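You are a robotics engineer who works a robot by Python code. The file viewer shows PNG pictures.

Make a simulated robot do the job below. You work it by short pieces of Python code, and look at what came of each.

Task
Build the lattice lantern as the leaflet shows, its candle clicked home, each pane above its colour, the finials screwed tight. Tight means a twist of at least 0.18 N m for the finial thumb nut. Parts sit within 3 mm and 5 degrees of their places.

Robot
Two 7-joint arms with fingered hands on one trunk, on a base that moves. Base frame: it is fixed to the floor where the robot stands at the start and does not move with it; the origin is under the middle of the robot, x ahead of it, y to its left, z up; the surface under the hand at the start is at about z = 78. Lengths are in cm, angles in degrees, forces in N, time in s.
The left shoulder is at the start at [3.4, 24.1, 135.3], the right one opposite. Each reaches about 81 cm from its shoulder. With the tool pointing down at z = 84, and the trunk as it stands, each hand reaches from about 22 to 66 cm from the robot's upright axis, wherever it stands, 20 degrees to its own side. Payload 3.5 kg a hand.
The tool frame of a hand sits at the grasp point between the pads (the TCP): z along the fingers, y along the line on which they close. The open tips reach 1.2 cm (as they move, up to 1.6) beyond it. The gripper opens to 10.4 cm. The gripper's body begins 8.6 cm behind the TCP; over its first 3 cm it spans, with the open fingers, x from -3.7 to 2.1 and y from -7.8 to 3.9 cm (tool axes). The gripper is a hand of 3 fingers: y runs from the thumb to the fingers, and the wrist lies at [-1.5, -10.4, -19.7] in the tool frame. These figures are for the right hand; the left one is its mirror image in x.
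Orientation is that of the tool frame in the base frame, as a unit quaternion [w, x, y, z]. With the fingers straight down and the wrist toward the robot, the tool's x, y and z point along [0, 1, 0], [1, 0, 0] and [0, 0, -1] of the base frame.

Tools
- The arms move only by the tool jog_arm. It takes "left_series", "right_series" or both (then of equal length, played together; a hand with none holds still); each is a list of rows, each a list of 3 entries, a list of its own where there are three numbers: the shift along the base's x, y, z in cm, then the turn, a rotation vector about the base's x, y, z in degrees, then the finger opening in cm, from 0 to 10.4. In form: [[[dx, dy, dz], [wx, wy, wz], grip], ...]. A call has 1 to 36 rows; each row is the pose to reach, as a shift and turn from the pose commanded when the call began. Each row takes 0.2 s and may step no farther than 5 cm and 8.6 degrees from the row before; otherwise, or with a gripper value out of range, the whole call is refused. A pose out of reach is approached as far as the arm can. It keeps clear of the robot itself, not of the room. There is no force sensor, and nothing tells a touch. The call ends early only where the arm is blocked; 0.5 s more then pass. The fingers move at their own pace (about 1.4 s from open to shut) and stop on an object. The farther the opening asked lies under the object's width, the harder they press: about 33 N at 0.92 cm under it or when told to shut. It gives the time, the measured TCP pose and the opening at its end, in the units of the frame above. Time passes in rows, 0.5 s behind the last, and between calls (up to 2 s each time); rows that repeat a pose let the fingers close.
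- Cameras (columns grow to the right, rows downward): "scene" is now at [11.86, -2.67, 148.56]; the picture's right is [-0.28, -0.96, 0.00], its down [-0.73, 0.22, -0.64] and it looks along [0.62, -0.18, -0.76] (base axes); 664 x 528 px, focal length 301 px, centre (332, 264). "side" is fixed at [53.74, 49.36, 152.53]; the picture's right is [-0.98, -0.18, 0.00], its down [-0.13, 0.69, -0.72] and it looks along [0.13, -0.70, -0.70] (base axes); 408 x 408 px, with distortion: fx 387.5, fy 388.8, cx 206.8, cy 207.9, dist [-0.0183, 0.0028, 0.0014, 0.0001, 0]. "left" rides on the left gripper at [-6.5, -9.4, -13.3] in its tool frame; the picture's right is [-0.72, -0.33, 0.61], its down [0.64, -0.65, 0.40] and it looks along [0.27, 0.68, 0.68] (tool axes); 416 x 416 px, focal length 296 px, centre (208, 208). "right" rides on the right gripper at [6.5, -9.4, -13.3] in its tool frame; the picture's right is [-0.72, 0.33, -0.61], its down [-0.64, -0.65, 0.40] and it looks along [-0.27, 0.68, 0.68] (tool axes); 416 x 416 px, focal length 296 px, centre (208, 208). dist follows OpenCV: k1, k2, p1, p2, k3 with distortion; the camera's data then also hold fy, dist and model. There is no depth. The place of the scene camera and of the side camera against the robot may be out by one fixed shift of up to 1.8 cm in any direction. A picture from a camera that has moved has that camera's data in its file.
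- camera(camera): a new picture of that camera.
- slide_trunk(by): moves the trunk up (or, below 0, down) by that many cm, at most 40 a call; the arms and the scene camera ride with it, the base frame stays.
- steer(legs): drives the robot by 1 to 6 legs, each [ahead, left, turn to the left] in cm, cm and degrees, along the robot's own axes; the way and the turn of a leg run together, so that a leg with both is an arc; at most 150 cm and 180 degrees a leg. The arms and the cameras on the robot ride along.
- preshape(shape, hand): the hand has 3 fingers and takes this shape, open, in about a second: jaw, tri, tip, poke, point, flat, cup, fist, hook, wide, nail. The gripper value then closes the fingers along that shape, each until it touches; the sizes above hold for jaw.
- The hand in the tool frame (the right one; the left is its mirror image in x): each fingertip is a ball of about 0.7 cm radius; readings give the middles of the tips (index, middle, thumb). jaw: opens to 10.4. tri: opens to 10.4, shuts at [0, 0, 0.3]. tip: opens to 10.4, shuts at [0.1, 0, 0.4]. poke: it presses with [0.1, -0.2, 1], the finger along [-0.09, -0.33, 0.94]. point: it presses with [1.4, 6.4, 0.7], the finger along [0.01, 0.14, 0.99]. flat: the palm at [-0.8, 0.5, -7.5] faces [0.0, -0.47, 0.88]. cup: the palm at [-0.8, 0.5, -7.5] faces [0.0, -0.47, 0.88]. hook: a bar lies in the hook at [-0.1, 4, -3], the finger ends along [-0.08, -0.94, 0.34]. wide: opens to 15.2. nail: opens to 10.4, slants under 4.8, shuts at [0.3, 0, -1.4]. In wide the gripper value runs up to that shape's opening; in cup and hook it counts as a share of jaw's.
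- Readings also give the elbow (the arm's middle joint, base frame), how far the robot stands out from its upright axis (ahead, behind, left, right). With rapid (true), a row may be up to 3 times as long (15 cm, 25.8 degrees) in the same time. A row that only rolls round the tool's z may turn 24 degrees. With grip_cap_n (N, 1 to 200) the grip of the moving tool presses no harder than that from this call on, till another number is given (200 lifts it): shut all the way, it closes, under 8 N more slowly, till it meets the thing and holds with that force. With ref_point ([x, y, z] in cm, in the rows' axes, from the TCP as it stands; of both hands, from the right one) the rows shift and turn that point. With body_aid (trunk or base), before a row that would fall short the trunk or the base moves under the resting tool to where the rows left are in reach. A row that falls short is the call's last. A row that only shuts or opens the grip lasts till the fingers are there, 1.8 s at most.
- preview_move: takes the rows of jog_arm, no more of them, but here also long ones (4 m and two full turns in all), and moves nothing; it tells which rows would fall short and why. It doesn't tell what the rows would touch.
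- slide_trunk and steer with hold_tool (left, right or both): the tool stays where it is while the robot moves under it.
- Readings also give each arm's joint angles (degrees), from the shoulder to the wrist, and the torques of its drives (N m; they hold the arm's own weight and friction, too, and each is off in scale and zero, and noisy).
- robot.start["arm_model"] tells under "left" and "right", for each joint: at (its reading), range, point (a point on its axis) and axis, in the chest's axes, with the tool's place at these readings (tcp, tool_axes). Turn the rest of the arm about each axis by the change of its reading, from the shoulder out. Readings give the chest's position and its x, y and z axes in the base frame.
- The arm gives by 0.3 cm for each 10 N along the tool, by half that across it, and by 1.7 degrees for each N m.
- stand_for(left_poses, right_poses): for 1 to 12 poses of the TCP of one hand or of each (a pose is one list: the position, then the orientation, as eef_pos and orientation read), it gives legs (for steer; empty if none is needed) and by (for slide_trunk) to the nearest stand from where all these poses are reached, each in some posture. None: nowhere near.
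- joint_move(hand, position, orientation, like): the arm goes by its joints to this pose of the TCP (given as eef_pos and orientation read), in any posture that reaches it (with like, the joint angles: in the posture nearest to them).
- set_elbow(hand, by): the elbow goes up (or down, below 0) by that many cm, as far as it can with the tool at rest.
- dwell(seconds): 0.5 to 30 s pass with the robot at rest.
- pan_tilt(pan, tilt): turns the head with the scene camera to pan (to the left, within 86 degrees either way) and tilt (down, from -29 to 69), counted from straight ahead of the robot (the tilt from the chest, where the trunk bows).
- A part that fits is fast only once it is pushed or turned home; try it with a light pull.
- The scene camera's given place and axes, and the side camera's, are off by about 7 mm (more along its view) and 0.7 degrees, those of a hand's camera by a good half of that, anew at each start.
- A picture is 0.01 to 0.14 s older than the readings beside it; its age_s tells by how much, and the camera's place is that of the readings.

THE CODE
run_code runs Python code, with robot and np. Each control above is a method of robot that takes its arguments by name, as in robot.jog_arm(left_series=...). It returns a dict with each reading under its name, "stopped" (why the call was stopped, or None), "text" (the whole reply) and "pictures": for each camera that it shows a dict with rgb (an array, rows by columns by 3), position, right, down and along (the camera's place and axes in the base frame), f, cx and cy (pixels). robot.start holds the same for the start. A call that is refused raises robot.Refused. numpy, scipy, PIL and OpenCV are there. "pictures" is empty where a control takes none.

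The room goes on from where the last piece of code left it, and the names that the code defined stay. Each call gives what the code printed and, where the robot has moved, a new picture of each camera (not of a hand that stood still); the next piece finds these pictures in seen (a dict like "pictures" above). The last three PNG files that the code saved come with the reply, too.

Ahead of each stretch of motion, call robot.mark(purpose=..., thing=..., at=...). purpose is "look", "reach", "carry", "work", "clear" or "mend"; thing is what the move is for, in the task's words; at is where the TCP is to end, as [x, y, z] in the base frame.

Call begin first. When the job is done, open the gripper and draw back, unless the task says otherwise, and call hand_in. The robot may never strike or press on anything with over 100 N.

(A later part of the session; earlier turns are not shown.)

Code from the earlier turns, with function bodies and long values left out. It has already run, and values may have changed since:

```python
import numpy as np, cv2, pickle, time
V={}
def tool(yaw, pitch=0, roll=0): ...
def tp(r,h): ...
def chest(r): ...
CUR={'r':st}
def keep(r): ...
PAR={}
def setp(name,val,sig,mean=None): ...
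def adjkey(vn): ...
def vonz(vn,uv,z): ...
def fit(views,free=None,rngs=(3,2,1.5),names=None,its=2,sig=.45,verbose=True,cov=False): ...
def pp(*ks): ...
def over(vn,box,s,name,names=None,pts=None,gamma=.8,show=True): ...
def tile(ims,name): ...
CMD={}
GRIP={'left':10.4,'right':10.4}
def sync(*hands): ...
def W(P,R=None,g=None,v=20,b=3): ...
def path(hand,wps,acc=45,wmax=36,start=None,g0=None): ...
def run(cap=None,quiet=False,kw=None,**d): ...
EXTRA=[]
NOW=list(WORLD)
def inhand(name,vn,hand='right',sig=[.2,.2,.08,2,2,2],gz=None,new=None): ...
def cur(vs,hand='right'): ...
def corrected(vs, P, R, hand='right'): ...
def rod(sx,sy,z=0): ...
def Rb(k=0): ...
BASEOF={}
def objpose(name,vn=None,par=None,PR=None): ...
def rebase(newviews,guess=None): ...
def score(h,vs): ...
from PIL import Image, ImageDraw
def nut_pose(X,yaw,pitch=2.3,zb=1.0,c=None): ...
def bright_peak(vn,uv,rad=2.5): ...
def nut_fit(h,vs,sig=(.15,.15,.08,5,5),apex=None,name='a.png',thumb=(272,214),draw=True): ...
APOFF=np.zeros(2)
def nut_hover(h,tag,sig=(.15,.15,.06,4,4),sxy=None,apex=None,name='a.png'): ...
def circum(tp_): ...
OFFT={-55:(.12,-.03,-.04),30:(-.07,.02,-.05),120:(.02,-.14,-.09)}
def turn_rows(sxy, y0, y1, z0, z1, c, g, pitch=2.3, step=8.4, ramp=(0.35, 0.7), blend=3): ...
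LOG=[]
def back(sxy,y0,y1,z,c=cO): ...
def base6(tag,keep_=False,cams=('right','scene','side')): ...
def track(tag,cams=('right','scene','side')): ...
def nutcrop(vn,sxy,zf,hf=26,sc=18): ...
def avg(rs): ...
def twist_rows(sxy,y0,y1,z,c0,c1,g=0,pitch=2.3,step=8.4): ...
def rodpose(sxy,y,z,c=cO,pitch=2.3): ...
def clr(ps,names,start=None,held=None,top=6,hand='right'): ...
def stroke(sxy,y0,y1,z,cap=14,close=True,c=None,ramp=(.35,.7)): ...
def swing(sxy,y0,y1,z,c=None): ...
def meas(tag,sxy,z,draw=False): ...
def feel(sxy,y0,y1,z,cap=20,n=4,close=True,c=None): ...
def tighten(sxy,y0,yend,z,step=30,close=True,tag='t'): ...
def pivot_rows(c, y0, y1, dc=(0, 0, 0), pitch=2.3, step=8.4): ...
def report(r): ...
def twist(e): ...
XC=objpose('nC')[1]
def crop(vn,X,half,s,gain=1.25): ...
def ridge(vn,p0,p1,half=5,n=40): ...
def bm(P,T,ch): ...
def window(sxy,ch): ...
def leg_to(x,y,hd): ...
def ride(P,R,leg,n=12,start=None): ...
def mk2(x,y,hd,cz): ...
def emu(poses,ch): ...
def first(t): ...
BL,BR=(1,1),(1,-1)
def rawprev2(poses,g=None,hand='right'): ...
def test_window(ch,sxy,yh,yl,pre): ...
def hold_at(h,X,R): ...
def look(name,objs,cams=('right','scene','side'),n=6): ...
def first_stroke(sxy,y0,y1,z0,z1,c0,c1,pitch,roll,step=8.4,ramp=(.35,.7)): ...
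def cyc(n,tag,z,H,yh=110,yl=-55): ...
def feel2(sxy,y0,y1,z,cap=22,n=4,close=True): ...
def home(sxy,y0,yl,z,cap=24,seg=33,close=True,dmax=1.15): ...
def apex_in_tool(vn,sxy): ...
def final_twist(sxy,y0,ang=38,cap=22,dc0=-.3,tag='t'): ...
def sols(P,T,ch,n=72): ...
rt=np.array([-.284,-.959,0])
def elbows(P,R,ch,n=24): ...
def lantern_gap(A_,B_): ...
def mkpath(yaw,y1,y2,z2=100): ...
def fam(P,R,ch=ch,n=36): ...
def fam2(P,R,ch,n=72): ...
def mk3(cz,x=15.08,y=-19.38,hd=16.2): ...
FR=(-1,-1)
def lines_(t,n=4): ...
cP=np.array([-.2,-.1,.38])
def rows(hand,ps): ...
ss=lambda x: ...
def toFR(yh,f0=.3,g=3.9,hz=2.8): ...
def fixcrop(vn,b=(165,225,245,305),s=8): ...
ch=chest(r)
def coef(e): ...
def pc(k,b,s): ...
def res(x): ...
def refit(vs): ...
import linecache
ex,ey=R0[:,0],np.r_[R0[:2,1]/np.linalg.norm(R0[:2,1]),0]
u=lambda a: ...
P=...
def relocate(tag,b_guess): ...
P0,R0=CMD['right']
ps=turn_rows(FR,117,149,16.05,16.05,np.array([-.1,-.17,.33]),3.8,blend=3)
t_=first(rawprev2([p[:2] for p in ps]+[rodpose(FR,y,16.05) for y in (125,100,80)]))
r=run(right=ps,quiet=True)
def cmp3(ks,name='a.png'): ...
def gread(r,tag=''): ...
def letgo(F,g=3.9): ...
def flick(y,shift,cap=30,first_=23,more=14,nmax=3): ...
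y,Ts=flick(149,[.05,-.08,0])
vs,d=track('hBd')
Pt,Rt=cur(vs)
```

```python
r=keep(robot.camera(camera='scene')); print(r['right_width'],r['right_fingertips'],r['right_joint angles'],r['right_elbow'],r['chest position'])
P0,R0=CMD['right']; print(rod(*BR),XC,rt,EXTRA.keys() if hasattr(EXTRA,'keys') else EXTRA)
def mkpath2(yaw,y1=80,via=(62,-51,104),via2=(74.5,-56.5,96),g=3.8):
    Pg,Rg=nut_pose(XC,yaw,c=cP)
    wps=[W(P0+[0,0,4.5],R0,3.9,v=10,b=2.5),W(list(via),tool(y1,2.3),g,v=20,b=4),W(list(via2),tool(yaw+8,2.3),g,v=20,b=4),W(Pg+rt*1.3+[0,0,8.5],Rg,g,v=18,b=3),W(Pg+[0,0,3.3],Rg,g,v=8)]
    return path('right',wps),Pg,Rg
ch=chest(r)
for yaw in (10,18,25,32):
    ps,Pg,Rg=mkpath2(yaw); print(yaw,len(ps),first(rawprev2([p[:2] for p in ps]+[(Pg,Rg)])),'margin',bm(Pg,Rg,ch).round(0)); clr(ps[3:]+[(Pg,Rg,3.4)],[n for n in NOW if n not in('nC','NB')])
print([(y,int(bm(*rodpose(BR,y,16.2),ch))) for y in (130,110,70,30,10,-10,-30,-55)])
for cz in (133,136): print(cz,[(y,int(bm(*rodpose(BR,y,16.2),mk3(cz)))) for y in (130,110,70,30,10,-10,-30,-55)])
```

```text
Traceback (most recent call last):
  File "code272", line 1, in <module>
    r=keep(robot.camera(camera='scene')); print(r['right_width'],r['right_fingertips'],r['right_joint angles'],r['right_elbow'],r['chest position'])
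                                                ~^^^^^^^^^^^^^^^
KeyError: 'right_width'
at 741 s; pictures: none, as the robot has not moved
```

```python
LOG.pop(); CUR['r']=r=LOG[-1]; print(r['time'],r['right_width'],r['right_fingertips'],r['right_joint angles'],r['right_elbow'],r['chest position'])
P0,R0=CMD['right']; print(rod(*BR),XC,rt,EXTRA.keys() if hasattr(EXTRA,'keys') else EXTRA)
def mkpath2(yaw,y1=80,via=(62,-51,104),via2=(74.5,-56.5,96),g=3.8):
    Pg,Rg=nut_pose(XC,yaw,c=cP)
    wps=[W(P0+[0,0,4.5],R0,3.9,v=10,b=2.5),W(list(via),tool(y1,2.3),g,v=20,b=4),W(list(via2),tool(yaw+8,2.3),g,v=20,b=4),W(Pg+rt*1.3+[0,0,8.5],Rg,g,v=18,b=3),W(Pg+[0,0,3.3],Rg,g,v=8)]
    return path('right',wps),Pg,Rg
ch=chest(r)
for yaw in (10,18,25,32):
    ps,Pg,Rg=mkpath2(yaw); print(yaw,len(ps),first(rawprev2([p[:2] for p in ps]+[(Pg,Rg)])),'margin',bm(Pg,Rg,ch).round(0)); clr(ps[3:]+[(Pg,Rg,3.4)],[n for n in NOW if n not in('nC','NB')],start=(ps[2][0],ps[2][1],3.9))
print([(y,int(bm(*rodpose(BR,y,16.2),ch))) for y in (130,110,70,30,10,-10,-30,-55)])
for cz in (133,136): print(cz,[(y,int(bm(*rodpose(BR,y,16.2),mk3(cz)))) for y in (130,110,70,30,10,-10,-30,-55)])
Image.fromarray(robot.camera(camera='right')['pictures']['right']['rgb']).resize((832,832),Image.BICUBIC).save('a.png')
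```

```text
740.4 2.22 [[0.72, 1.53, 0.35], [-1.02, 1.85, 0.41], [-0.7, -2.24, 0.13]] [-31.9, 79.5, 16.4, 122.0, 111.4, -66.3, -79.0] [33.48, -70.08, 124.45] [17.05, -18.92, 129.98]
[ 59.47 -48.68  81.11] [ 79.55 -53.76  77.98] [-0.28 -0.96  0.  ] [('leaflet', array([[ 0.29,  0.46,  0.84],
       [ 0.96, -0.14, -0.25],
       [ 0.  ,  0.87, -0.48]]), array([ 81.71, -28.64,  91.55]), ('b', [0, 0, 0], [np.float64(20.78257895943869), np.float64(14.932388882683082), 0.3])), ('table', array([[ 0.98,  0.18,  0.  ],
       [-0.18,  0.98,  0.  ],
       [ 0.  ,  0.  ,  1.  ]]), array([0., 0., 0.]), ('b', [74, 0, 76.7], [30.8, 150, 1.55])), ('wall', array([[ 0.98,  0.18,  0.  ],
       [-0.18,  0.98,  0.  ],
       [ 0.  ,  0.  ,  1.  ]]), array([0., 0., 0.]), ('b', [115.1, 0, 150], [10, 200, 150])), ('books', array([[ 0.98,  0.18,  0.  ],
       [-0.18,  0.98,  0.  ],
       [ 0.  ,  0.  ,  1.  ]]), array([0., 0., 0.]), ('b', [68, -59, 80], [22, 10, 2.6])), ('tray', array([[ 0.98,  0.19,  0.  ],
       [-0.19,  0.98,  0.  ],
       [ 0.  ,  0.  ,  1.  ]]), array([89.6,  3.8, 78.2]), ('b', [0, 0, 0.8], [8.8, 8, 0.8]))]
10 22 every row is in reach margin 25.0
clear: [('table', (-0.09, 'thumb', 20)), ('RF', (1.93, 'fing', 2)), ('leaflet', (2.84, 'palm', 19)), ('base', (4.16, 'fing', 1)), ('Q_BR', (4.68, 'cam', 20)), ('PB', (5.19, 'cam', 20))]
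18 21 every row is in reach margin 19.0
clear: [('table', (-0.09, 'thumb', 19)), ('RF', (1.92, 'fing', 2)), ('leaflet', (2.7, 'palm', 14)), ('base', (4.14, 'fing', 1)), ('Q_BR', (4.58, 'cam', 19)), ('PB', (5.52, 'cam', 19))]
25 20 every row is in reach margin 12.0
clear: [('table', (-0.09, 'thumb', 18)), ('RF', (1.92, 'fing', 2)), ('leaflet', (2.3, 'fing', 12)), ('base', (4.14, 'fing', 1)), ('Q_BR', (5.03, 'cam', 18)), ('Q_FR', (5.84, 'fing', 1))]
32 19 every row is in reach margin -3.0
clear: [('table', (-0.09, 'thumb', 17)), ('RF', (1.92, 'fing', 2)), ('leaflet', (2.0, 'fing', 11)), ('base', (4.14, 'fing', 1)), ('Q_BR', (5.68, 'cam', 17)), ('Q_FR', (5.84, 'fing', 1))]
[(130, 34), (110, 39), (70, 33), (30, 16), (10, 10), (-10, 6), (-30, 6), (-55, 12)]
133 [(130, 35), (110, 40), (70, 37), (30, 20), (10, 13), (-10, 10), (-30, 10), (-55, 15)]
136 [(130, 36), (110, 42), (70, 41), (30, 24), (10, 18), (-10, 14), (-30, 15), (-55, 20)]
at 741 s; pictures: scene, side, a.png
```

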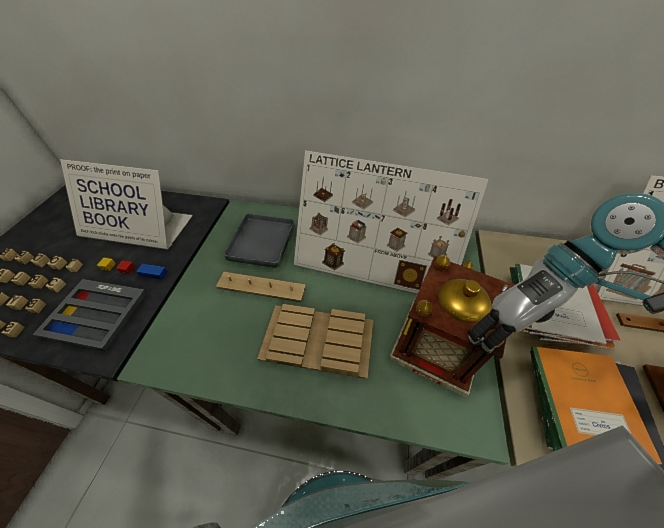

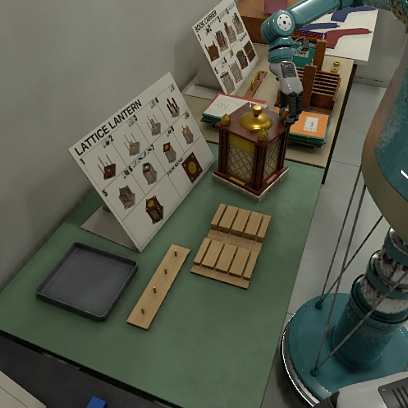

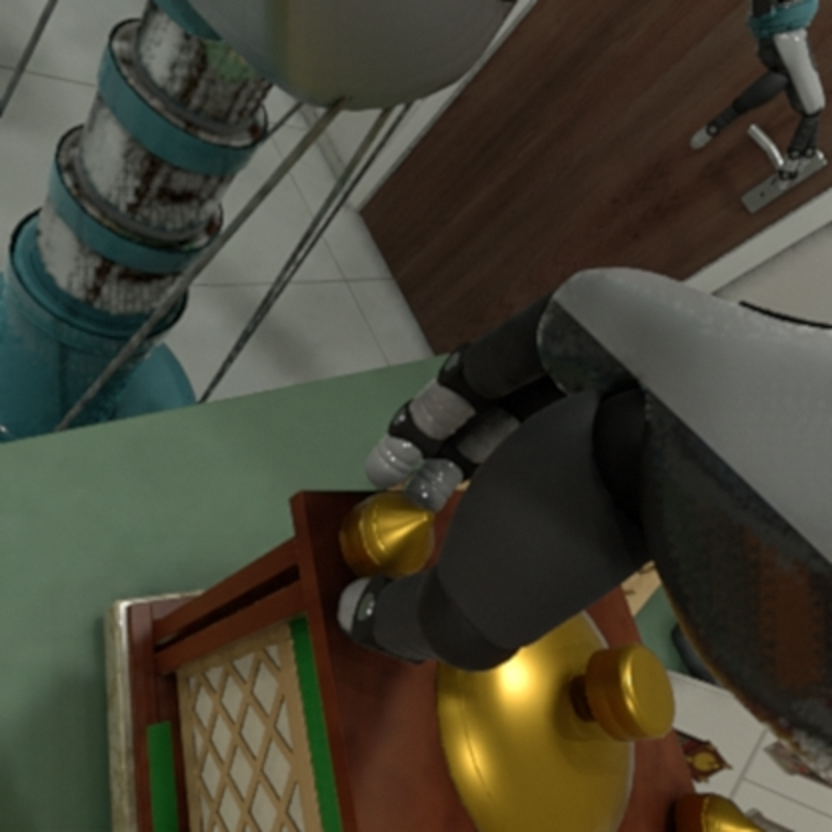

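```python
P0,R0=CMD['right']; yawC=14; Pg,Rg=nut_pose(XC,yawC,c=cP); g=3.8
wps=[W(P0+[0,0,4.8],R0,3.9,v=9,b=2.2),W([62,-51.5,104.5],tool(76,2.3),g,v=20,b=4),W([74.5,-57,97],tool(yawC+10,2.3),g,v=20,b=4),W(Pg+rt*.7+[0,0,6.3],Rg,g,v=14)]
ps=[(P0+[0,0,.1],R0,3.9)]+path('right',wps); t_=first(rawprev2([p[:2] for p in ps]+[(Pg,Rg)])); print(len(ps),t_); assert 'every' in t_
clr(ps[4:],[n for n in NOW if n not in('nC',)],start=(ps[3][0],ps[3][1],3.9))
robot.mark(purpose='reach',thing='finial',at=[float(x) for x in Pg.round(1)])
r=run(right=ps,quiet=True); print(r['stopped'],r['right_eef_pos'],r['right_joint angles'],r['right_elbow'],r['right_fingertips'],r['chest position'])
P,R=tp(r,'right'); Wr=P+R@[-1.5,-10.4,-19.7]; print('wrist',Wr,'forearm axis to lantern',lantern_gap(np.array(r['right_elbow']),Wr),'at the pick',lantern_gap(np.array(r['right_elbow'])-[0,0,4],Wr-[0,0,6.3]))
vs,d=track('c0'); over(vs[0],(60,200,260,400),5,'a.png')
```

```text
21 every row is in reach
clear: [('NB', (2.31, 'fing', 1)), ('RF', (2.34, 'fing', 2)), ('leaflet', (2.76, 'palm', 15)), ('base', (4.27, 'fing', 1)), ('Q_BR', (5.74, 'cam', 17)), ('Q_FR', (6.06, 'fing', 1))]
None [79.33, -54.38, 85.96] [24.4, 46.2, -13.7, 62.5, 56.4, -43.3, -12.4] [41.59, -58.75, 110.98] [[0.68, 2.61, 0.4], [-1.1, 2.74, 0.41], [0.02, -2.78, 0.31]] [16.99, -18.87, 130.06]
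wrist [ 68.79 -58.58 105.19] forearm axis to lantern 9.658084159908617 at the pick 7.1921344065590125
fine right [ 79.37 -54.4   85.98] -cmd [-0.02 -0.18  0.31] [ 0.16 -0.12 -0.08]
  lantern [ 57.05 -40.85 -27.83] shift [ 0.   -0.01 -0.18] true-cmd [-0.05 -0.09  0.33]
at 746 s; pictures: scene, right, side, a.png
```

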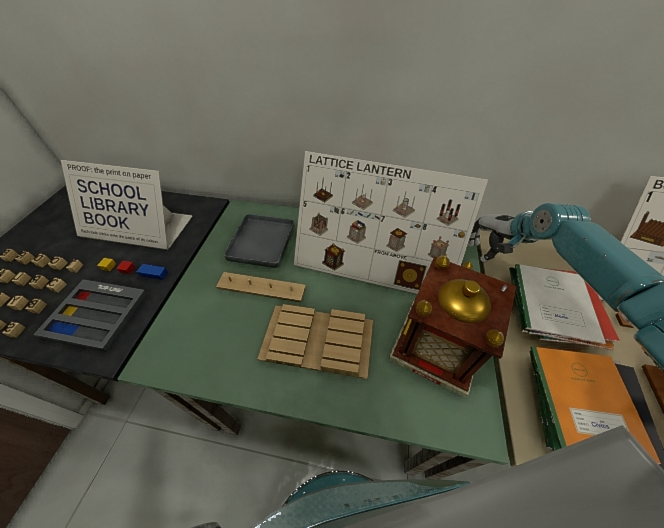

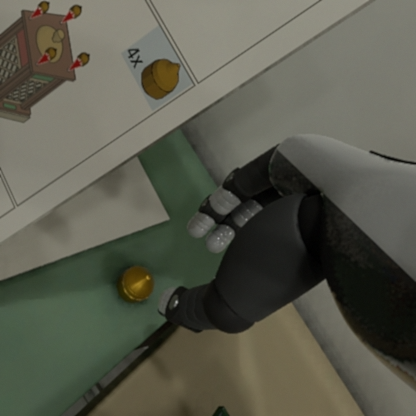

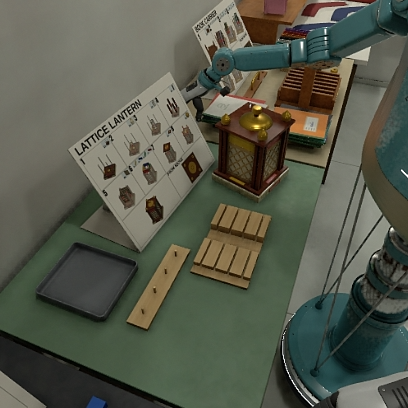

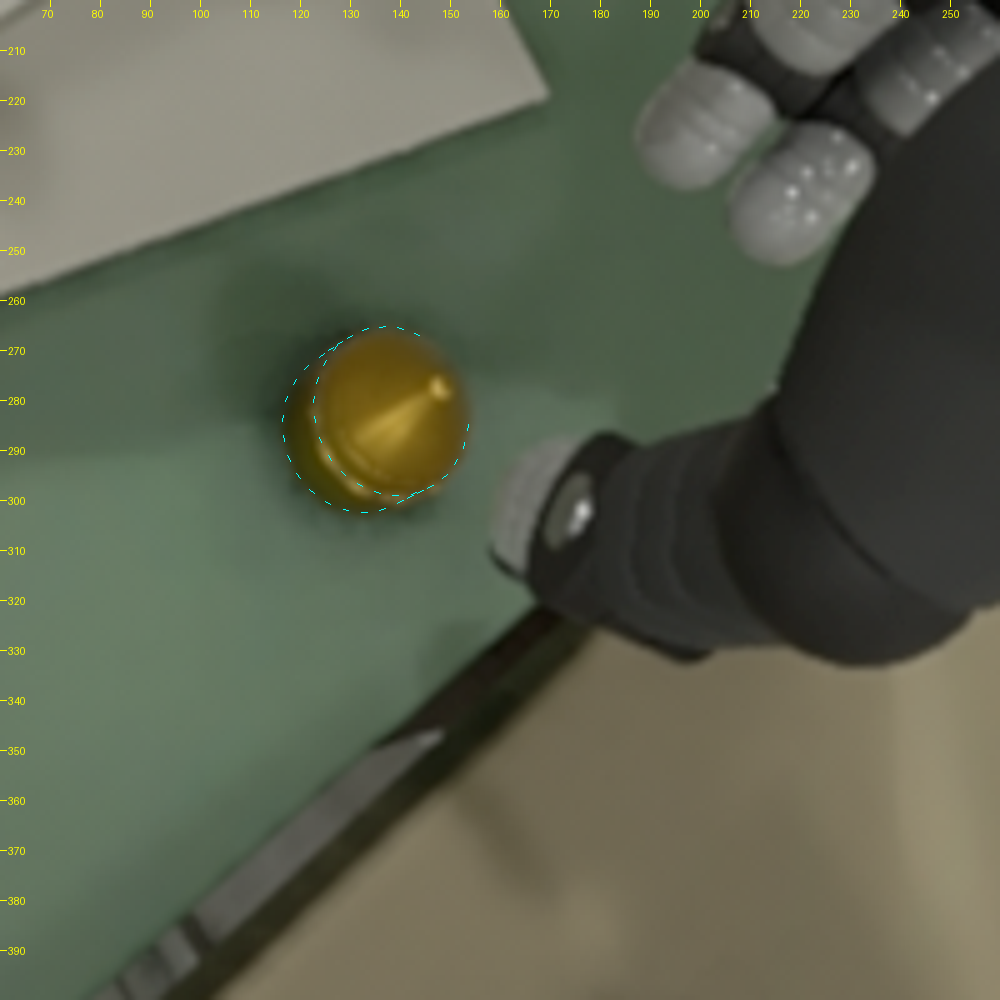

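```python
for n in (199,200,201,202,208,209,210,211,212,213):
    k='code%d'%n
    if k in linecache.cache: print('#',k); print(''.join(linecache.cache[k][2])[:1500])
setp('nC',PAR['nC'].copy(),[.4,.4,0,0,0,0]); fit(vs[:1],free=lambda k:k=='nC',rngs=(3,2,1.5),names=['nC']); print(PAR['nC'])
k=vs[0]; A_=bright_peak(k,np.array([147.5,277]),2.5); print('apex',A_,np.round(vonz(k,A_-APOFF,77.98+3.02),2),PAR[adjkey(k)].round(2))
```

```text
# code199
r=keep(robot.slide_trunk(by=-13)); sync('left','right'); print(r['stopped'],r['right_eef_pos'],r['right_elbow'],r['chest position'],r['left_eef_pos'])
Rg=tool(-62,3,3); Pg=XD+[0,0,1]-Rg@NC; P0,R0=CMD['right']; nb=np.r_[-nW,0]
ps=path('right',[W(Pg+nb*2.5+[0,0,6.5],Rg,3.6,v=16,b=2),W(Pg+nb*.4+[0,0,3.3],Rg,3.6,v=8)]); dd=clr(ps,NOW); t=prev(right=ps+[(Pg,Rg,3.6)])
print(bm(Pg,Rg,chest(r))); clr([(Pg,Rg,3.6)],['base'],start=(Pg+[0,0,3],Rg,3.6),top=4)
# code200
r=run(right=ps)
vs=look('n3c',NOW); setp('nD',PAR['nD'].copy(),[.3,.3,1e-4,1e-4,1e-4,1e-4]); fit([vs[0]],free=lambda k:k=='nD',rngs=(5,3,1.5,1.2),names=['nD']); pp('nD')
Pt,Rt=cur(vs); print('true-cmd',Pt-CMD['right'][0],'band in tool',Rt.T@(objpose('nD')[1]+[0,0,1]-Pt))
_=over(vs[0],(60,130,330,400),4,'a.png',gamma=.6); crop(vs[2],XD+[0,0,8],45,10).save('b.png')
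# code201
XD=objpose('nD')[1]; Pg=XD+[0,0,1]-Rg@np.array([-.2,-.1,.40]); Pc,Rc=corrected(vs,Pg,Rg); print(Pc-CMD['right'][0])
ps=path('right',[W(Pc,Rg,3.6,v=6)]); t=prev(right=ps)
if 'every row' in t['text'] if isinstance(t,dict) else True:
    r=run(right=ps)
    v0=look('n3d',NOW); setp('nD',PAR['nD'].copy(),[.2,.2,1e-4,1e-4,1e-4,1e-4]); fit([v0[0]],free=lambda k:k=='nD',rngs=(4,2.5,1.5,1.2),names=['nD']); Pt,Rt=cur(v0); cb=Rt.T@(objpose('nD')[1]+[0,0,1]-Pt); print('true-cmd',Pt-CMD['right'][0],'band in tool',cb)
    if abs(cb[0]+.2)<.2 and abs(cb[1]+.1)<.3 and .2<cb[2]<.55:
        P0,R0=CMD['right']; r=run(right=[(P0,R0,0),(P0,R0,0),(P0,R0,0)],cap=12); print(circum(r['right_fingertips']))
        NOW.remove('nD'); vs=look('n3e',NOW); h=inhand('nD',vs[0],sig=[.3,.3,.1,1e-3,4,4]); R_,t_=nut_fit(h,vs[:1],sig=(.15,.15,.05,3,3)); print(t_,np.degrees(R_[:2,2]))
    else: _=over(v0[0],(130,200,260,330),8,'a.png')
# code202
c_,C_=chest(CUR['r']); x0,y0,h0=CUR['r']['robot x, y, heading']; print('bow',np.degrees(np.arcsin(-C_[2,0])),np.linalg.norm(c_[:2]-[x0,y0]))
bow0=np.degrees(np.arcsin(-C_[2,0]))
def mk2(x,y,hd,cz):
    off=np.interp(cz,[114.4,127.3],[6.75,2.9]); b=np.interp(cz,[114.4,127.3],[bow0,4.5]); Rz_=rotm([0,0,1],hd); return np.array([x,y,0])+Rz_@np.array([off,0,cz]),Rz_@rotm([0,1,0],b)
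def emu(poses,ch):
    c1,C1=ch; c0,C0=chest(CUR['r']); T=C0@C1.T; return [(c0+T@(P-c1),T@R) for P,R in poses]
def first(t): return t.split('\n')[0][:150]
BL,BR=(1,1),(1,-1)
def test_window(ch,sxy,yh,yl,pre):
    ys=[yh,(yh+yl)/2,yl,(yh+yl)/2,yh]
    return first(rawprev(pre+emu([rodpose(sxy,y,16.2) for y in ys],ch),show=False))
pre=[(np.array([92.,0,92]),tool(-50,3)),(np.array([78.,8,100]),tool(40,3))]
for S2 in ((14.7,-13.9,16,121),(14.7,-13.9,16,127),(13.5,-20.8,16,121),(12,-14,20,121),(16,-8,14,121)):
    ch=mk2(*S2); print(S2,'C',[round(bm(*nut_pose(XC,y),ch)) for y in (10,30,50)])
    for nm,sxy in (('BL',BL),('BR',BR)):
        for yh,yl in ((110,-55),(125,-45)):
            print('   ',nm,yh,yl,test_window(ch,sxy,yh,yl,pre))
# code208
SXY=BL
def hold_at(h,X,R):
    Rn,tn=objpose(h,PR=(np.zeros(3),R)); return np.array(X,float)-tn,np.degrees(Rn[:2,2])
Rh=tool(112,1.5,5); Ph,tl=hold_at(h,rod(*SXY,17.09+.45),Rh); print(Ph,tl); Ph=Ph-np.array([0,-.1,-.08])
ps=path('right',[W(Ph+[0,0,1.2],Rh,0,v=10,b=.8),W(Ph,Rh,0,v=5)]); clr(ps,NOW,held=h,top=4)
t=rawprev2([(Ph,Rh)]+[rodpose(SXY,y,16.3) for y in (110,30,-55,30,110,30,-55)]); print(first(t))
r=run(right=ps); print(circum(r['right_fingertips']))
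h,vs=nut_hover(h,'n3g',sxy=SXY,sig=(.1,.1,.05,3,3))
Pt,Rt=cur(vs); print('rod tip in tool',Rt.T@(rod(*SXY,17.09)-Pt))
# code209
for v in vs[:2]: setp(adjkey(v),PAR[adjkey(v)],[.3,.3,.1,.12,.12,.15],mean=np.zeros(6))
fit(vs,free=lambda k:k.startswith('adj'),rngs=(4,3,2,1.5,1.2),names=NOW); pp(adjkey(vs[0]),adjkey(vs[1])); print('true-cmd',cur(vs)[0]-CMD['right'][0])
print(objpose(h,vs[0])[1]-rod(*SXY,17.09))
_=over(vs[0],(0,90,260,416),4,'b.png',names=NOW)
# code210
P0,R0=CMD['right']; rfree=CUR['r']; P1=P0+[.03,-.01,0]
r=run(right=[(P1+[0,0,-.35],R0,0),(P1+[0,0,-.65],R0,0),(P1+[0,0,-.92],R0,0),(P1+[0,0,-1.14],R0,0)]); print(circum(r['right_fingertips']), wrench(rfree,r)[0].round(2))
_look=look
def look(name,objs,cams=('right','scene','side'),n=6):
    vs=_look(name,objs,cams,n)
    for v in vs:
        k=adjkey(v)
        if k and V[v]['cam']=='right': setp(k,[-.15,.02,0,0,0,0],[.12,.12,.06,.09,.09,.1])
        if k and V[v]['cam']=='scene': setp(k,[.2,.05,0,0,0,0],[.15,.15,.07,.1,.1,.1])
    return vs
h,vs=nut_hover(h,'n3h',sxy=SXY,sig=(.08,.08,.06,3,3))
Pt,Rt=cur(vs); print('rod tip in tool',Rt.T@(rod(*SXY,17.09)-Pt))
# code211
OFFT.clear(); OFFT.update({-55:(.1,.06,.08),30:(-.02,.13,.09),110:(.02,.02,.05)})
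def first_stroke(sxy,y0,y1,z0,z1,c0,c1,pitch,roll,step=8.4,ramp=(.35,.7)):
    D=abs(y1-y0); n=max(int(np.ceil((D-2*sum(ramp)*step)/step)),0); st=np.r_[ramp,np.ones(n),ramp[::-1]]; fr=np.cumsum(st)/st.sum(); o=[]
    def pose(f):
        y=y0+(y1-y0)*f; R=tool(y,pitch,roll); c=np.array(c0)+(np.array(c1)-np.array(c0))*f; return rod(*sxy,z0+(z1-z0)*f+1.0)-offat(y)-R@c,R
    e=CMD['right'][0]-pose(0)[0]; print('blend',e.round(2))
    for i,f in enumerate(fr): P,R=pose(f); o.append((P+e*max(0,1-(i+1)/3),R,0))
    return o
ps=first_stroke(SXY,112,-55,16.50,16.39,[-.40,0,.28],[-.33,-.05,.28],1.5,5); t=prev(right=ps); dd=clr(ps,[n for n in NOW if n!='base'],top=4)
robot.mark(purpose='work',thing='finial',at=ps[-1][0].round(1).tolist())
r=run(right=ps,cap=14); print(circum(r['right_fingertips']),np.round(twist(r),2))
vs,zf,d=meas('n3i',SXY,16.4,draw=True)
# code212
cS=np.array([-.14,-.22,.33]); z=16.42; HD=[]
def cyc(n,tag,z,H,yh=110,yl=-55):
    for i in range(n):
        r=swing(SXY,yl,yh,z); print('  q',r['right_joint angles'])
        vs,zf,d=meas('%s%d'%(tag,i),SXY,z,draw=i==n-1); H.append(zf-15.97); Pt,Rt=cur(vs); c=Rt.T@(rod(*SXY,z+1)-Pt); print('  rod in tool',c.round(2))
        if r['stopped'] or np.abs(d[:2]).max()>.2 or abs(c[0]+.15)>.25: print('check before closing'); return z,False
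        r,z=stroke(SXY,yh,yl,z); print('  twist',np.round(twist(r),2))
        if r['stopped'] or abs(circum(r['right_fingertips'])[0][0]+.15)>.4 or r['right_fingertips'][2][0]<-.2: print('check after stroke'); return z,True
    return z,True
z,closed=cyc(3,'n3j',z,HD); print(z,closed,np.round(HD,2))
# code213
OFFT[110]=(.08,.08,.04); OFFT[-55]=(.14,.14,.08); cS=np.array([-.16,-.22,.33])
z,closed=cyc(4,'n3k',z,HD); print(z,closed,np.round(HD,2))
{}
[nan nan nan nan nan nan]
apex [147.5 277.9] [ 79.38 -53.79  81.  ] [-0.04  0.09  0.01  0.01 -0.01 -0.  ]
at 746 s; pictures: none, as the robot has not moved
```

```python
assert not [k for k in PAR if np.isnan(PAR[k]).any() and k!='nC']
setp('nC',np.array([79.45,-53.78,0,0,0,0]),[.3,.3,1e-4,1e-4,1e-4,1e-4]); fit([vs[0]],free=lambda k:k=='nC',rngs=(3,1.5,1.2),names=['nC']); pp('nC')
XC=objpose('nC')[1]; Pt,Rt=cur(vs); print(XC,'band in tool',Rt.T@(XC+[0,0,1]-Pt)); assert np.linalg.norm(XC[:2]-[79.45,-53.78])<.3
Pg=XC+[0,0,1]-Rg@np.array([-.17,-.1,.38]); Pc,Rc=corrected(vs,Pg,Rg); Pc=Pc+[0,0,.06]; print(Pc-CMD['right'][0])
ps=path('right',[W(Pc+[0,0,3],Rg,3.7,v=10,b=1.5),W(Pc,Rg,3.7,v=6)]); t_=first(robot.preview_move(right_series=rows('right',ps))['text']); assert 'every' in t_,t_
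r=run(right=ps,quiet=True); print(r['stopped'],r['right_eef_pos'],r['right_joint angles'],r['right_elbow'],r['right_fingertips'])
v0=look('c1',NOW); setp('nC',PAR['nC'].copy(),[.2,.2,1e-4,1e-4,1e-4,1e-4]); fit([v0[0]],free=lambda k:k=='nC',rngs=(4,2.5,1.5,1.2),names=['nC']); Pt,Rt=cur(v0); cb=Rt.T@(objpose('nC')[1]+[0,0,1]-Pt); print('true-cmd',Pt-CMD['right'][0],'band in tool',cb)
cmp3(['n3d_right','c1_right','hB9_right'],'b.png')
if abs(cb[0]+.17)<.17 and abs(cb[1]+.1)<.3 and .22<cb[2]<.52:
    P0,R0=CMD['right']; r=run(right=[(P0,R0,0),(P0,R0,0),(P0,R0,0)],cap=12,quiet=True); gread(r,'grip')
    NOW.remove('nC'); vs=look('c2',NOW); h=inhand('nC',vs[0],sig=[.3,.3,.1,1e-3,4,4]); R_,t_=nut_fit(h,vs[:1],sig=(.15,.15,.05,3,3)); print(t_,np.degrees(R_[:2,2]))
else: _=over(v0[0],(130,200,260,330),8,'a.png')
```

```text
{'c0_right': (39, 0.34)}
nC [79.475, -53.792, 0.0, 0.0, 0.0, 0.0] +- [0.03, 0.03, 0.0, 0.0, 0.0, 0.0]
[ 79.47 -53.79  77.98] band in tool [ 0.45 -0.04  7.02]
[ 0.18  0.7  -6.57]
None [79.62, -53.55, 79.25] [29.9, 38.0, -15.5, 44.0, 61.3, -34.5, -27.3] [43.25, -55.06, 109.31] [[0.63, 2.51, 0.37], [-1.1, 2.54, 0.42], [0.02, -2.78, 0.31]]
fine right [ 79.66 -53.67  79.27] -cmd [ 0.09 -0.16  0.17] [ 0.11 -0.02 -0.04]
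{'c1_right': (15, 0.15)}
true-cmd [-0.06 -0.14  0.17] band in tool [-0.2  -0.15  0.28]
grip t 748.8 centre [-0.3  -0.06] R 1.70 w 1.71 [[0.63, 1.37, 0.4], [-1.07, 1.46, 0.43], [-0.04, -1.74, 0.32]] T -0.11 side 0.5 lag [-0.07  0.04 -0.13] J6 -34.4 None
fine right [ 79.66 -53.69  79.24] -cmd [ 0.09 -0.18  0.14] [ 0.09 -0.07 -0.07]
nCh [ -0.1   -0.28  -0.26 -13.94  -3.56   1.53] +- [0.05 0.03 0.06 0.71 0.79] n [70] apex res [ 0.7 -1.4]
[ 79.5  -54.01  78.02] [-0.77  2.91]
at 749 s; pictures: scene, right, side, b.png, a.png
```

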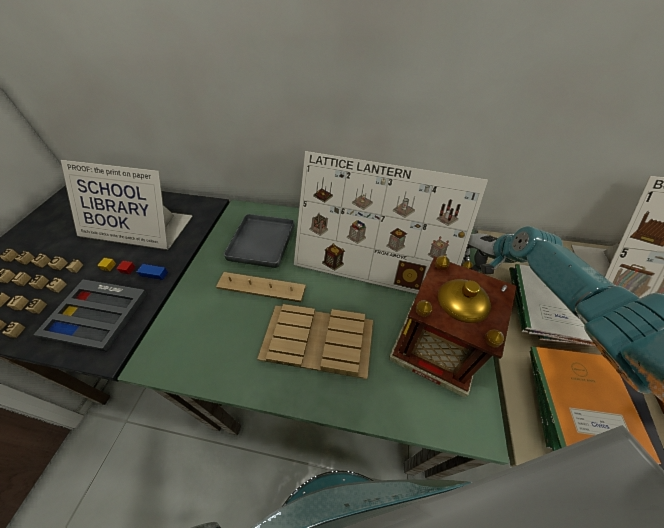

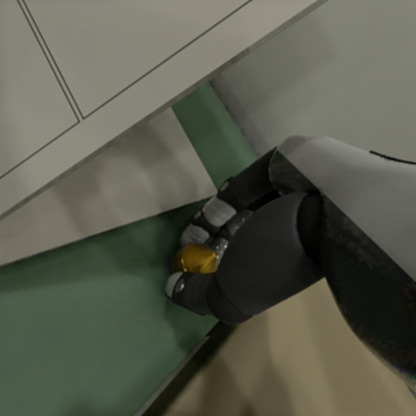

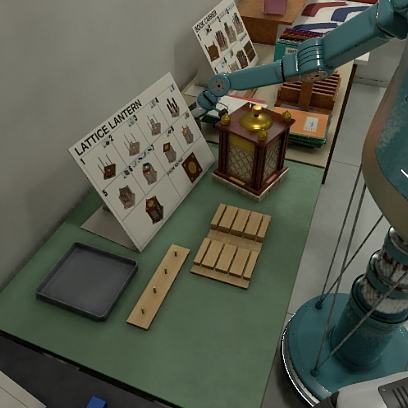

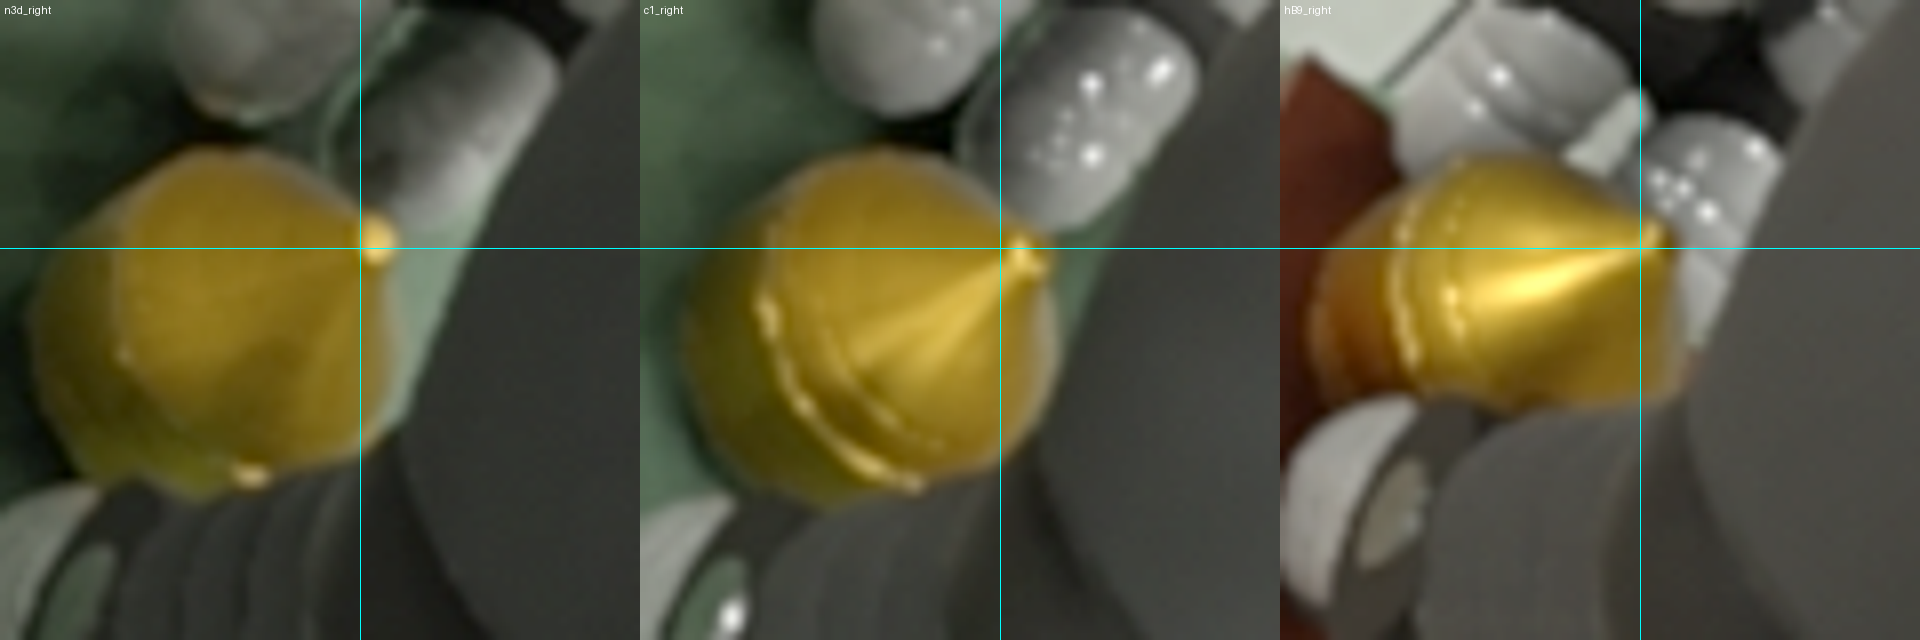

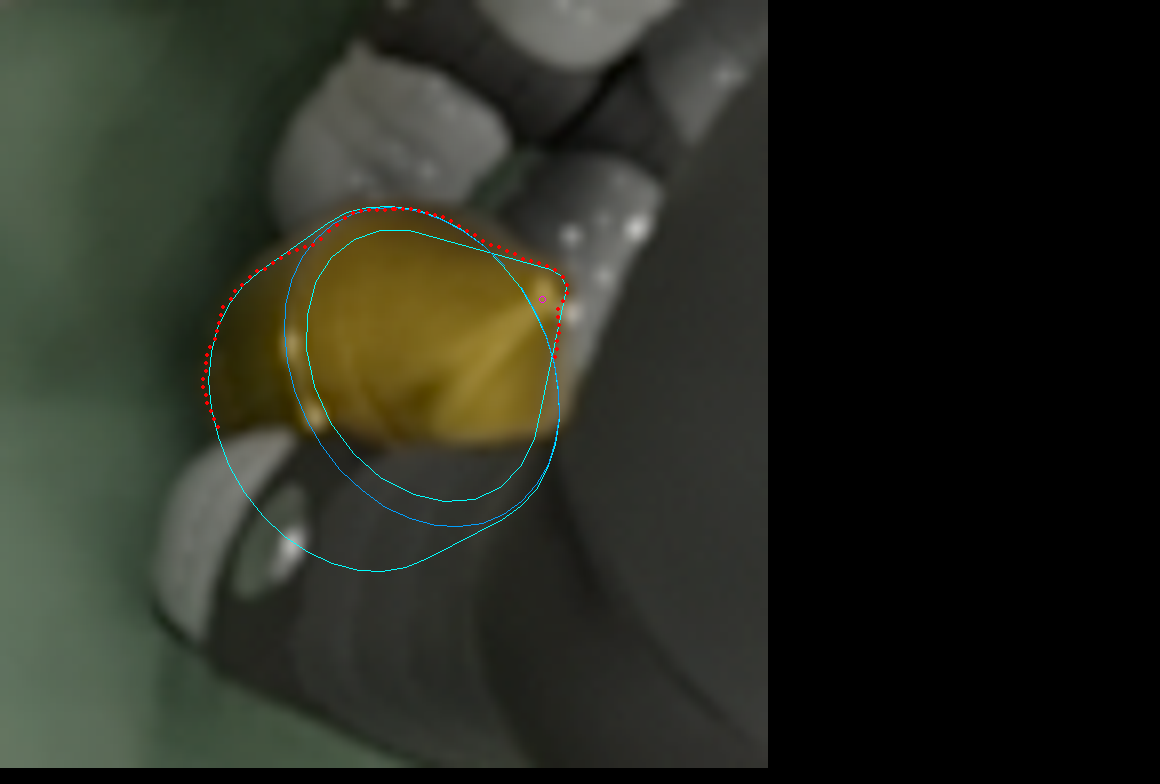

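```python
SXY=BR; P0,R0=CMD['right']; print(h,rod(*SXY,17.09))
for pr_ in ((2.3,0),(2.3,3),(1.5,3),(3,3),(2.3,-3)): print(pr_,hold_at(h,rod(*SXY,17.54),tool(112,*pr_))[1].round(1))
for dz in (0,3,5,7):
    ch=mk3(130+dz); Rh=tool(112,2.3,0); Ph=hold_at(h,rod(*SXY,17.54),Rh)[0]
    q=[(P0+[0,0,dz+.01],R0),(P0+rt*1.5+[0,0,12],R0),(np.array([72,-56,100.]),tool(55,2.3)),(Ph+[0,0,2],Rh),(Ph,Rh)]+[rodpose(SXY,y,16.3) for y in (112,70,30,-10,-55,-10,30,70,110,70,30,-10,-55,-10,30,70,110,70,30,-10,-55,30,110,149,110)]
    print(dz,first(rawprev2(emu(q,ch) if dz else q)))
clr([(P0+[0,0,k],R0,0) for k in (2,4,6)],NOW,held=h,top=4)
```

```text
nCh [ 59.47 -48.68  98.2 ]
(2.3, 0) [-2.9 -1.1]
(2.3, 3) [-0.1  0. ]
(1.5, 3) [-0.4  0.8]
(3, 3) [ 0.2 -0.6]
(2.3, -3) [-5.7 -2.2]
0 every row is in reach
3 every row is in reach
5 every row is in reach
7 every row is in reach
clear: [('table', (0.72, 'thumb', 1)), ('table*', (1.04, 'held', 1)), ('leaflet', (2.38, 'palm', 3)), ('RF', (3.49, 'cam', 2))]
at 749 s; pictures: scene, side
```

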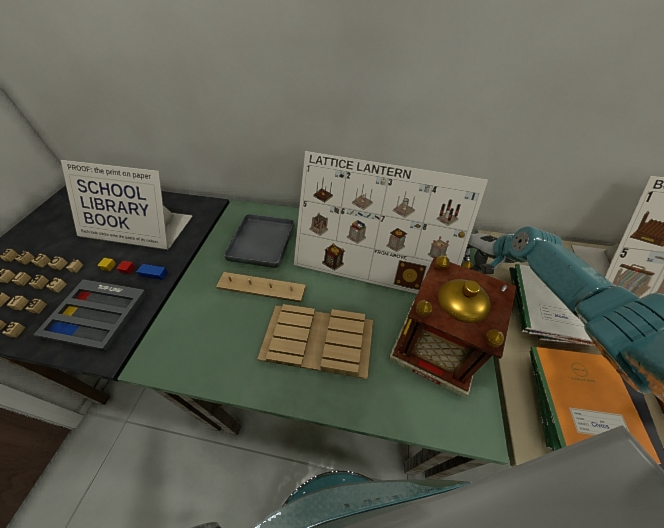

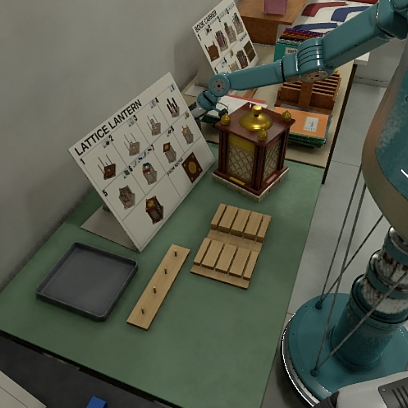

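```python
Rh=tool(112,2.3,2.5); Ph,tl=hold_at(h,rod(*SXY,17.09+.5),Rh); Ph=Ph-np.array([-.05,-.15,.12])
robot.mark(purpose='carry',thing='finial',at=[float(x) for x in Ph.round(1)])
r=keep(robot.slide_trunk(by=5)); sync('left','right'); GRIP['right']=0; print(r['stopped'],r['right_eef_pos'],r['right_joint angles'],r['chest position'],r['right_width'])
P0,R0=CMD['right']
ps=path('right',[W(P0+rt*1.8+[-.5,0,7],R0,0,v=16,b=3),W([72,-56.5,101],tool(52,2.3),0,v=20,b=4),W(Ph+[1.2,-.8,2.6],tool(106,2.3,2.5),0,v=16,b=1.5),W(Ph+[0,0,1.0],Rh,0,v=8,b=.6),W(Ph,Rh,0,v=5)])
c_=clr(ps[:-3],NOW,held=h,top=5); t_=first(rawprev2([p[:2] for p in ps]+[rodpose(SXY,y,16.3) for y in (110,30,-55,30,110)])); print(len(ps),t_)
if 'every' in t_ and not r['stopped'] and min(v[0] for v in c_.values())>.6:
    r=run(right=ps,quiet=True); gread(r,'hover'); print(r['right_joint angles'],r['right_elbow'])
    h,vs=nut_hover(h,'c3',sxy=SXY,sig=(.1,.1,.05,3,3)); Pt,Rt=cur(vs); print('rod tip in tool',Rt.T@(rod(*SXY,17.09)-Pt))
    _=over(vs[0],(0,120,296,416),3,'b.png',names=NOW)
```

```text
None [79.59, -53.65, 84.14] [30.3, 34.4, -8.1, 40.7, 56.7, -36.8, -32.0] [16.3, -19.15, 134.86] 1.7
clear: [('leaflet', (2.71, 'palm', 3)), ('base', (3.17, 'fing', 16)), ('base*', (3.42, 'held', 16)), ('RF', (4.02, 'cam', 1)), ('RF*', (4.35, 'held', 16))]
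19 every row is in reach
hover t 754.2 centre [-0.27 -0.06] R 1.72 w 1.62 [[0.7, 1.36, 0.4], [-1.07, 1.46, 0.43], [-0.07, -1.77, 0.26]] T -0.00 side -0.4 lag [ 0.09  0.12 -0.01] J6 -98.2 None
[15.3, 56.4, -8.1, 85.4, 96.0, -98.2, -90.1] [38.31, -63.62, 118.69]
fine right [ 59.28 -48.59  99.73] -cmd [ 0.05 -0.05 -0.08] [-0.34  0.12  0.02]
{'c3_right': (201, 0.57), 'c3_scene': (479, 0.39), 'c3_side': (628, 0.41)}
adj_right_754.20 [-0.118, 0.166, -0.025, 0.023, -0.015, 0.011] +- [0.02, 0.03, 0.04, 0.08, 0.08, 0.09]
true-cmd [-0.07  0.11 -0.1 ]
c3_h [ -0.21  -0.26  -0.28 -13.94  -1.75   1.84] +- [0.03 0.02 0.04 0.75 0.91] n [74, 7, 0] apex res [ 1.9 -0.6]
foot - rod tip [-0.03  0.15  0.26] tilt [1.3 0.7]
rod tip in tool [-0.26 -0.4   1.48]
at 754 s; pictures: scene, right, left, side, a.png, b.png
```

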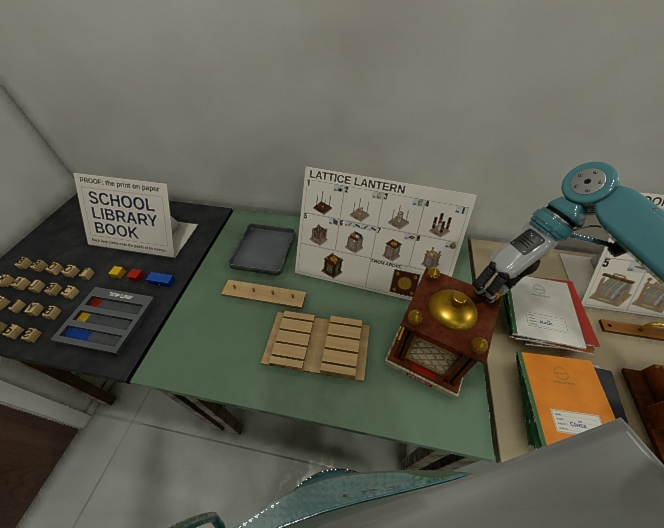

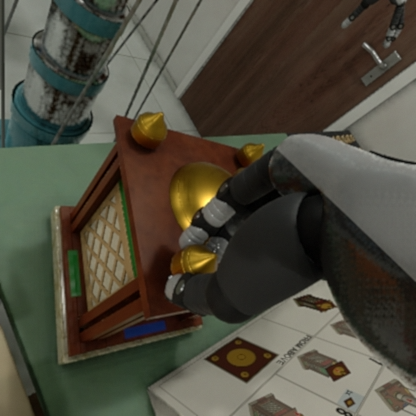

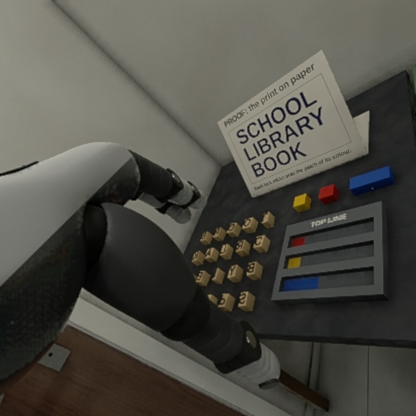

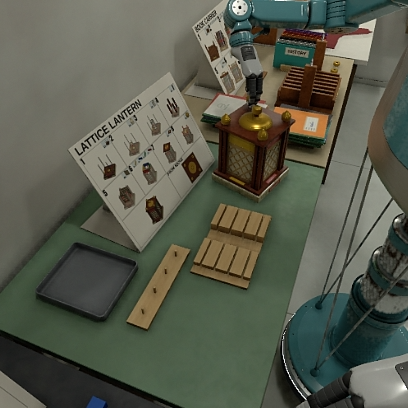

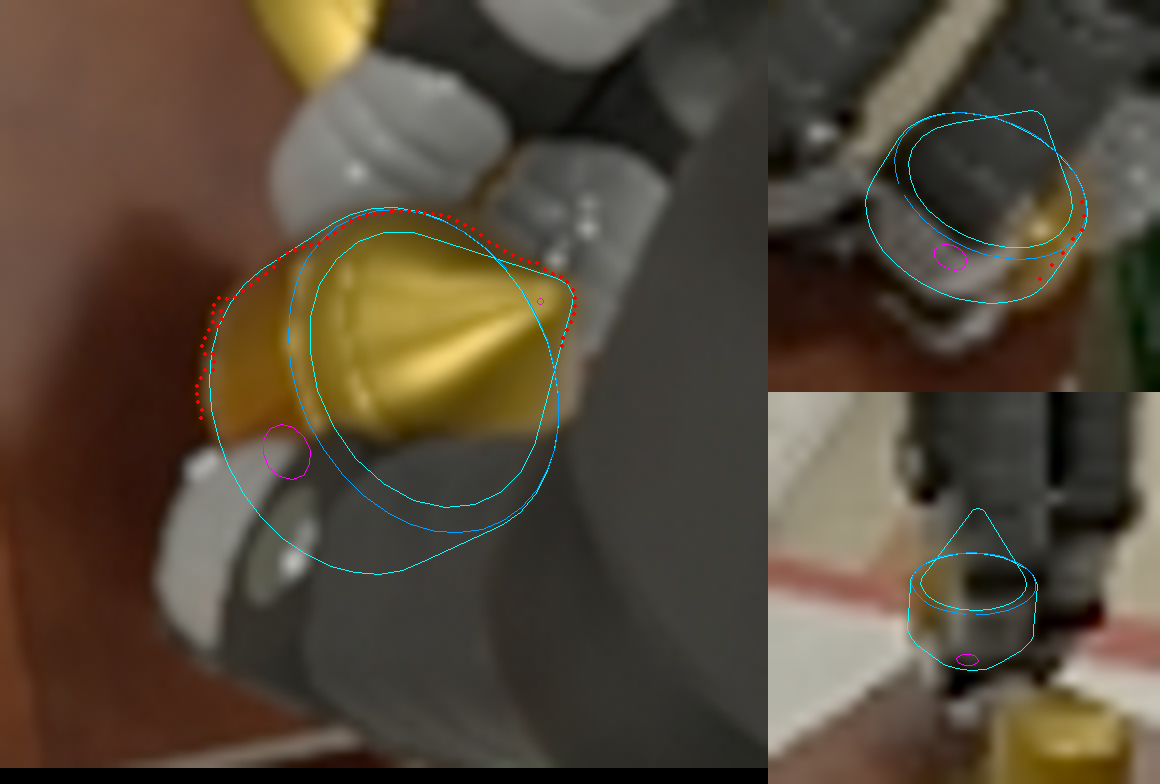

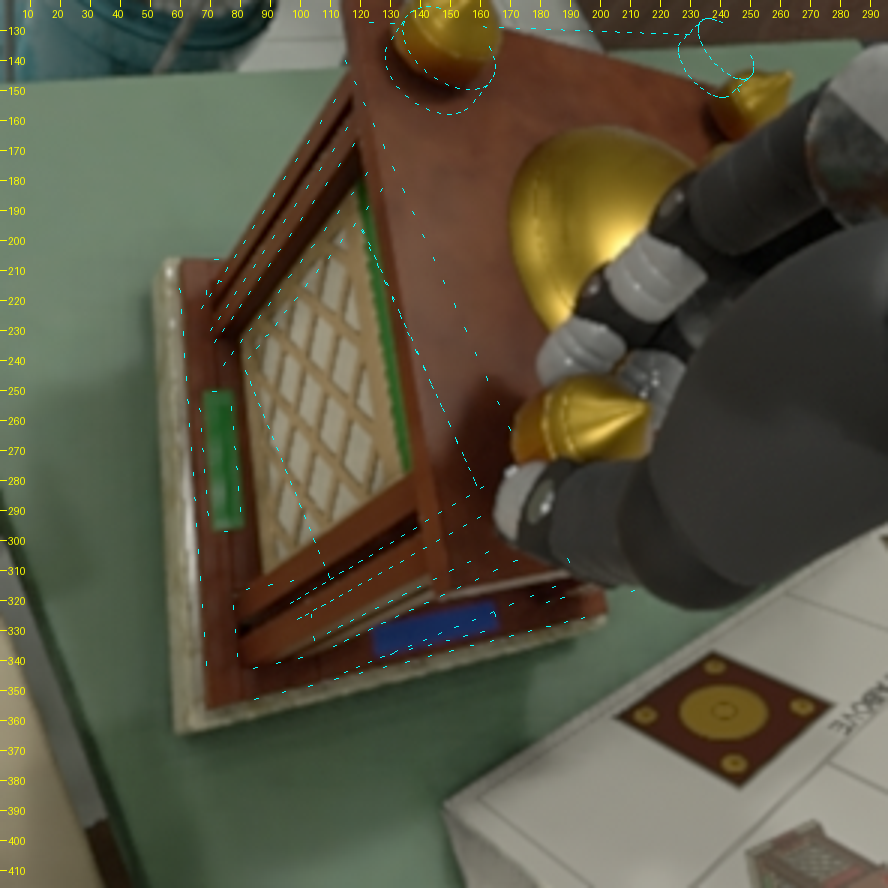

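```python
print([k for k in BASEOF if k[:2] in('c0','c1','c2','c3')],[k for k in BASEOF if k.startswith('n4')],[k for k in V if k.startswith('n4')])
h,vs=nut_hover(h,'n4a',sxy=SXY,sig=(.1,.1,.05,3,3)); Pt,Rt=cur(vs); print('rod tip in tool',Rt.T@(rod(*SXY,17.09)-Pt))
_=over(vs[0],(0,100,296,396),3,'b.png',names=NOW)
tile([over(vs[1],(370,250,520,400),6,None,names=NOW),over(vs[2],(175,75,325,225),6,None,names=NOW)],'c.png')
```

```text
['c1_right', 'c1_scene', 'c1_side', 'c2_right', 'c2_scene', 'c2_side', 'c3_right', 'c3_scene', 'c3_side'] [] []
fine right [ 59.28 -48.59  99.73] -cmd [ 0.05 -0.05 -0.08] [-0.34  0.12  0.02]
{'n4a_right': (381, 0.3), 'n4a_scene': (545, 0.16), 'n4a_side': (705, 0.17)}
adj_right_754.20 [-0.173, 0.056, 0.033, 0.093, -0.08, 0.029] +- [0.01, 0.02, 0.02, 0.06, 0.06, 0.06]
true-cmd [-0.12  0.   -0.05]
n4a_h [ -0.26  -0.23  -0.2  -13.94  -2.03   1.79] +- [0.06 0.03 0.09 0.82 0.93] n [73, 0, 0] apex res [ 1.9 -0.6]
foot - rod tip [-0.08 -0.02  0.39] tilt [1.  0.5]
rod tip in tool [-0.36 -0.32  1.54]
at 754 s; pictures: a.png, b.png, c.png
```

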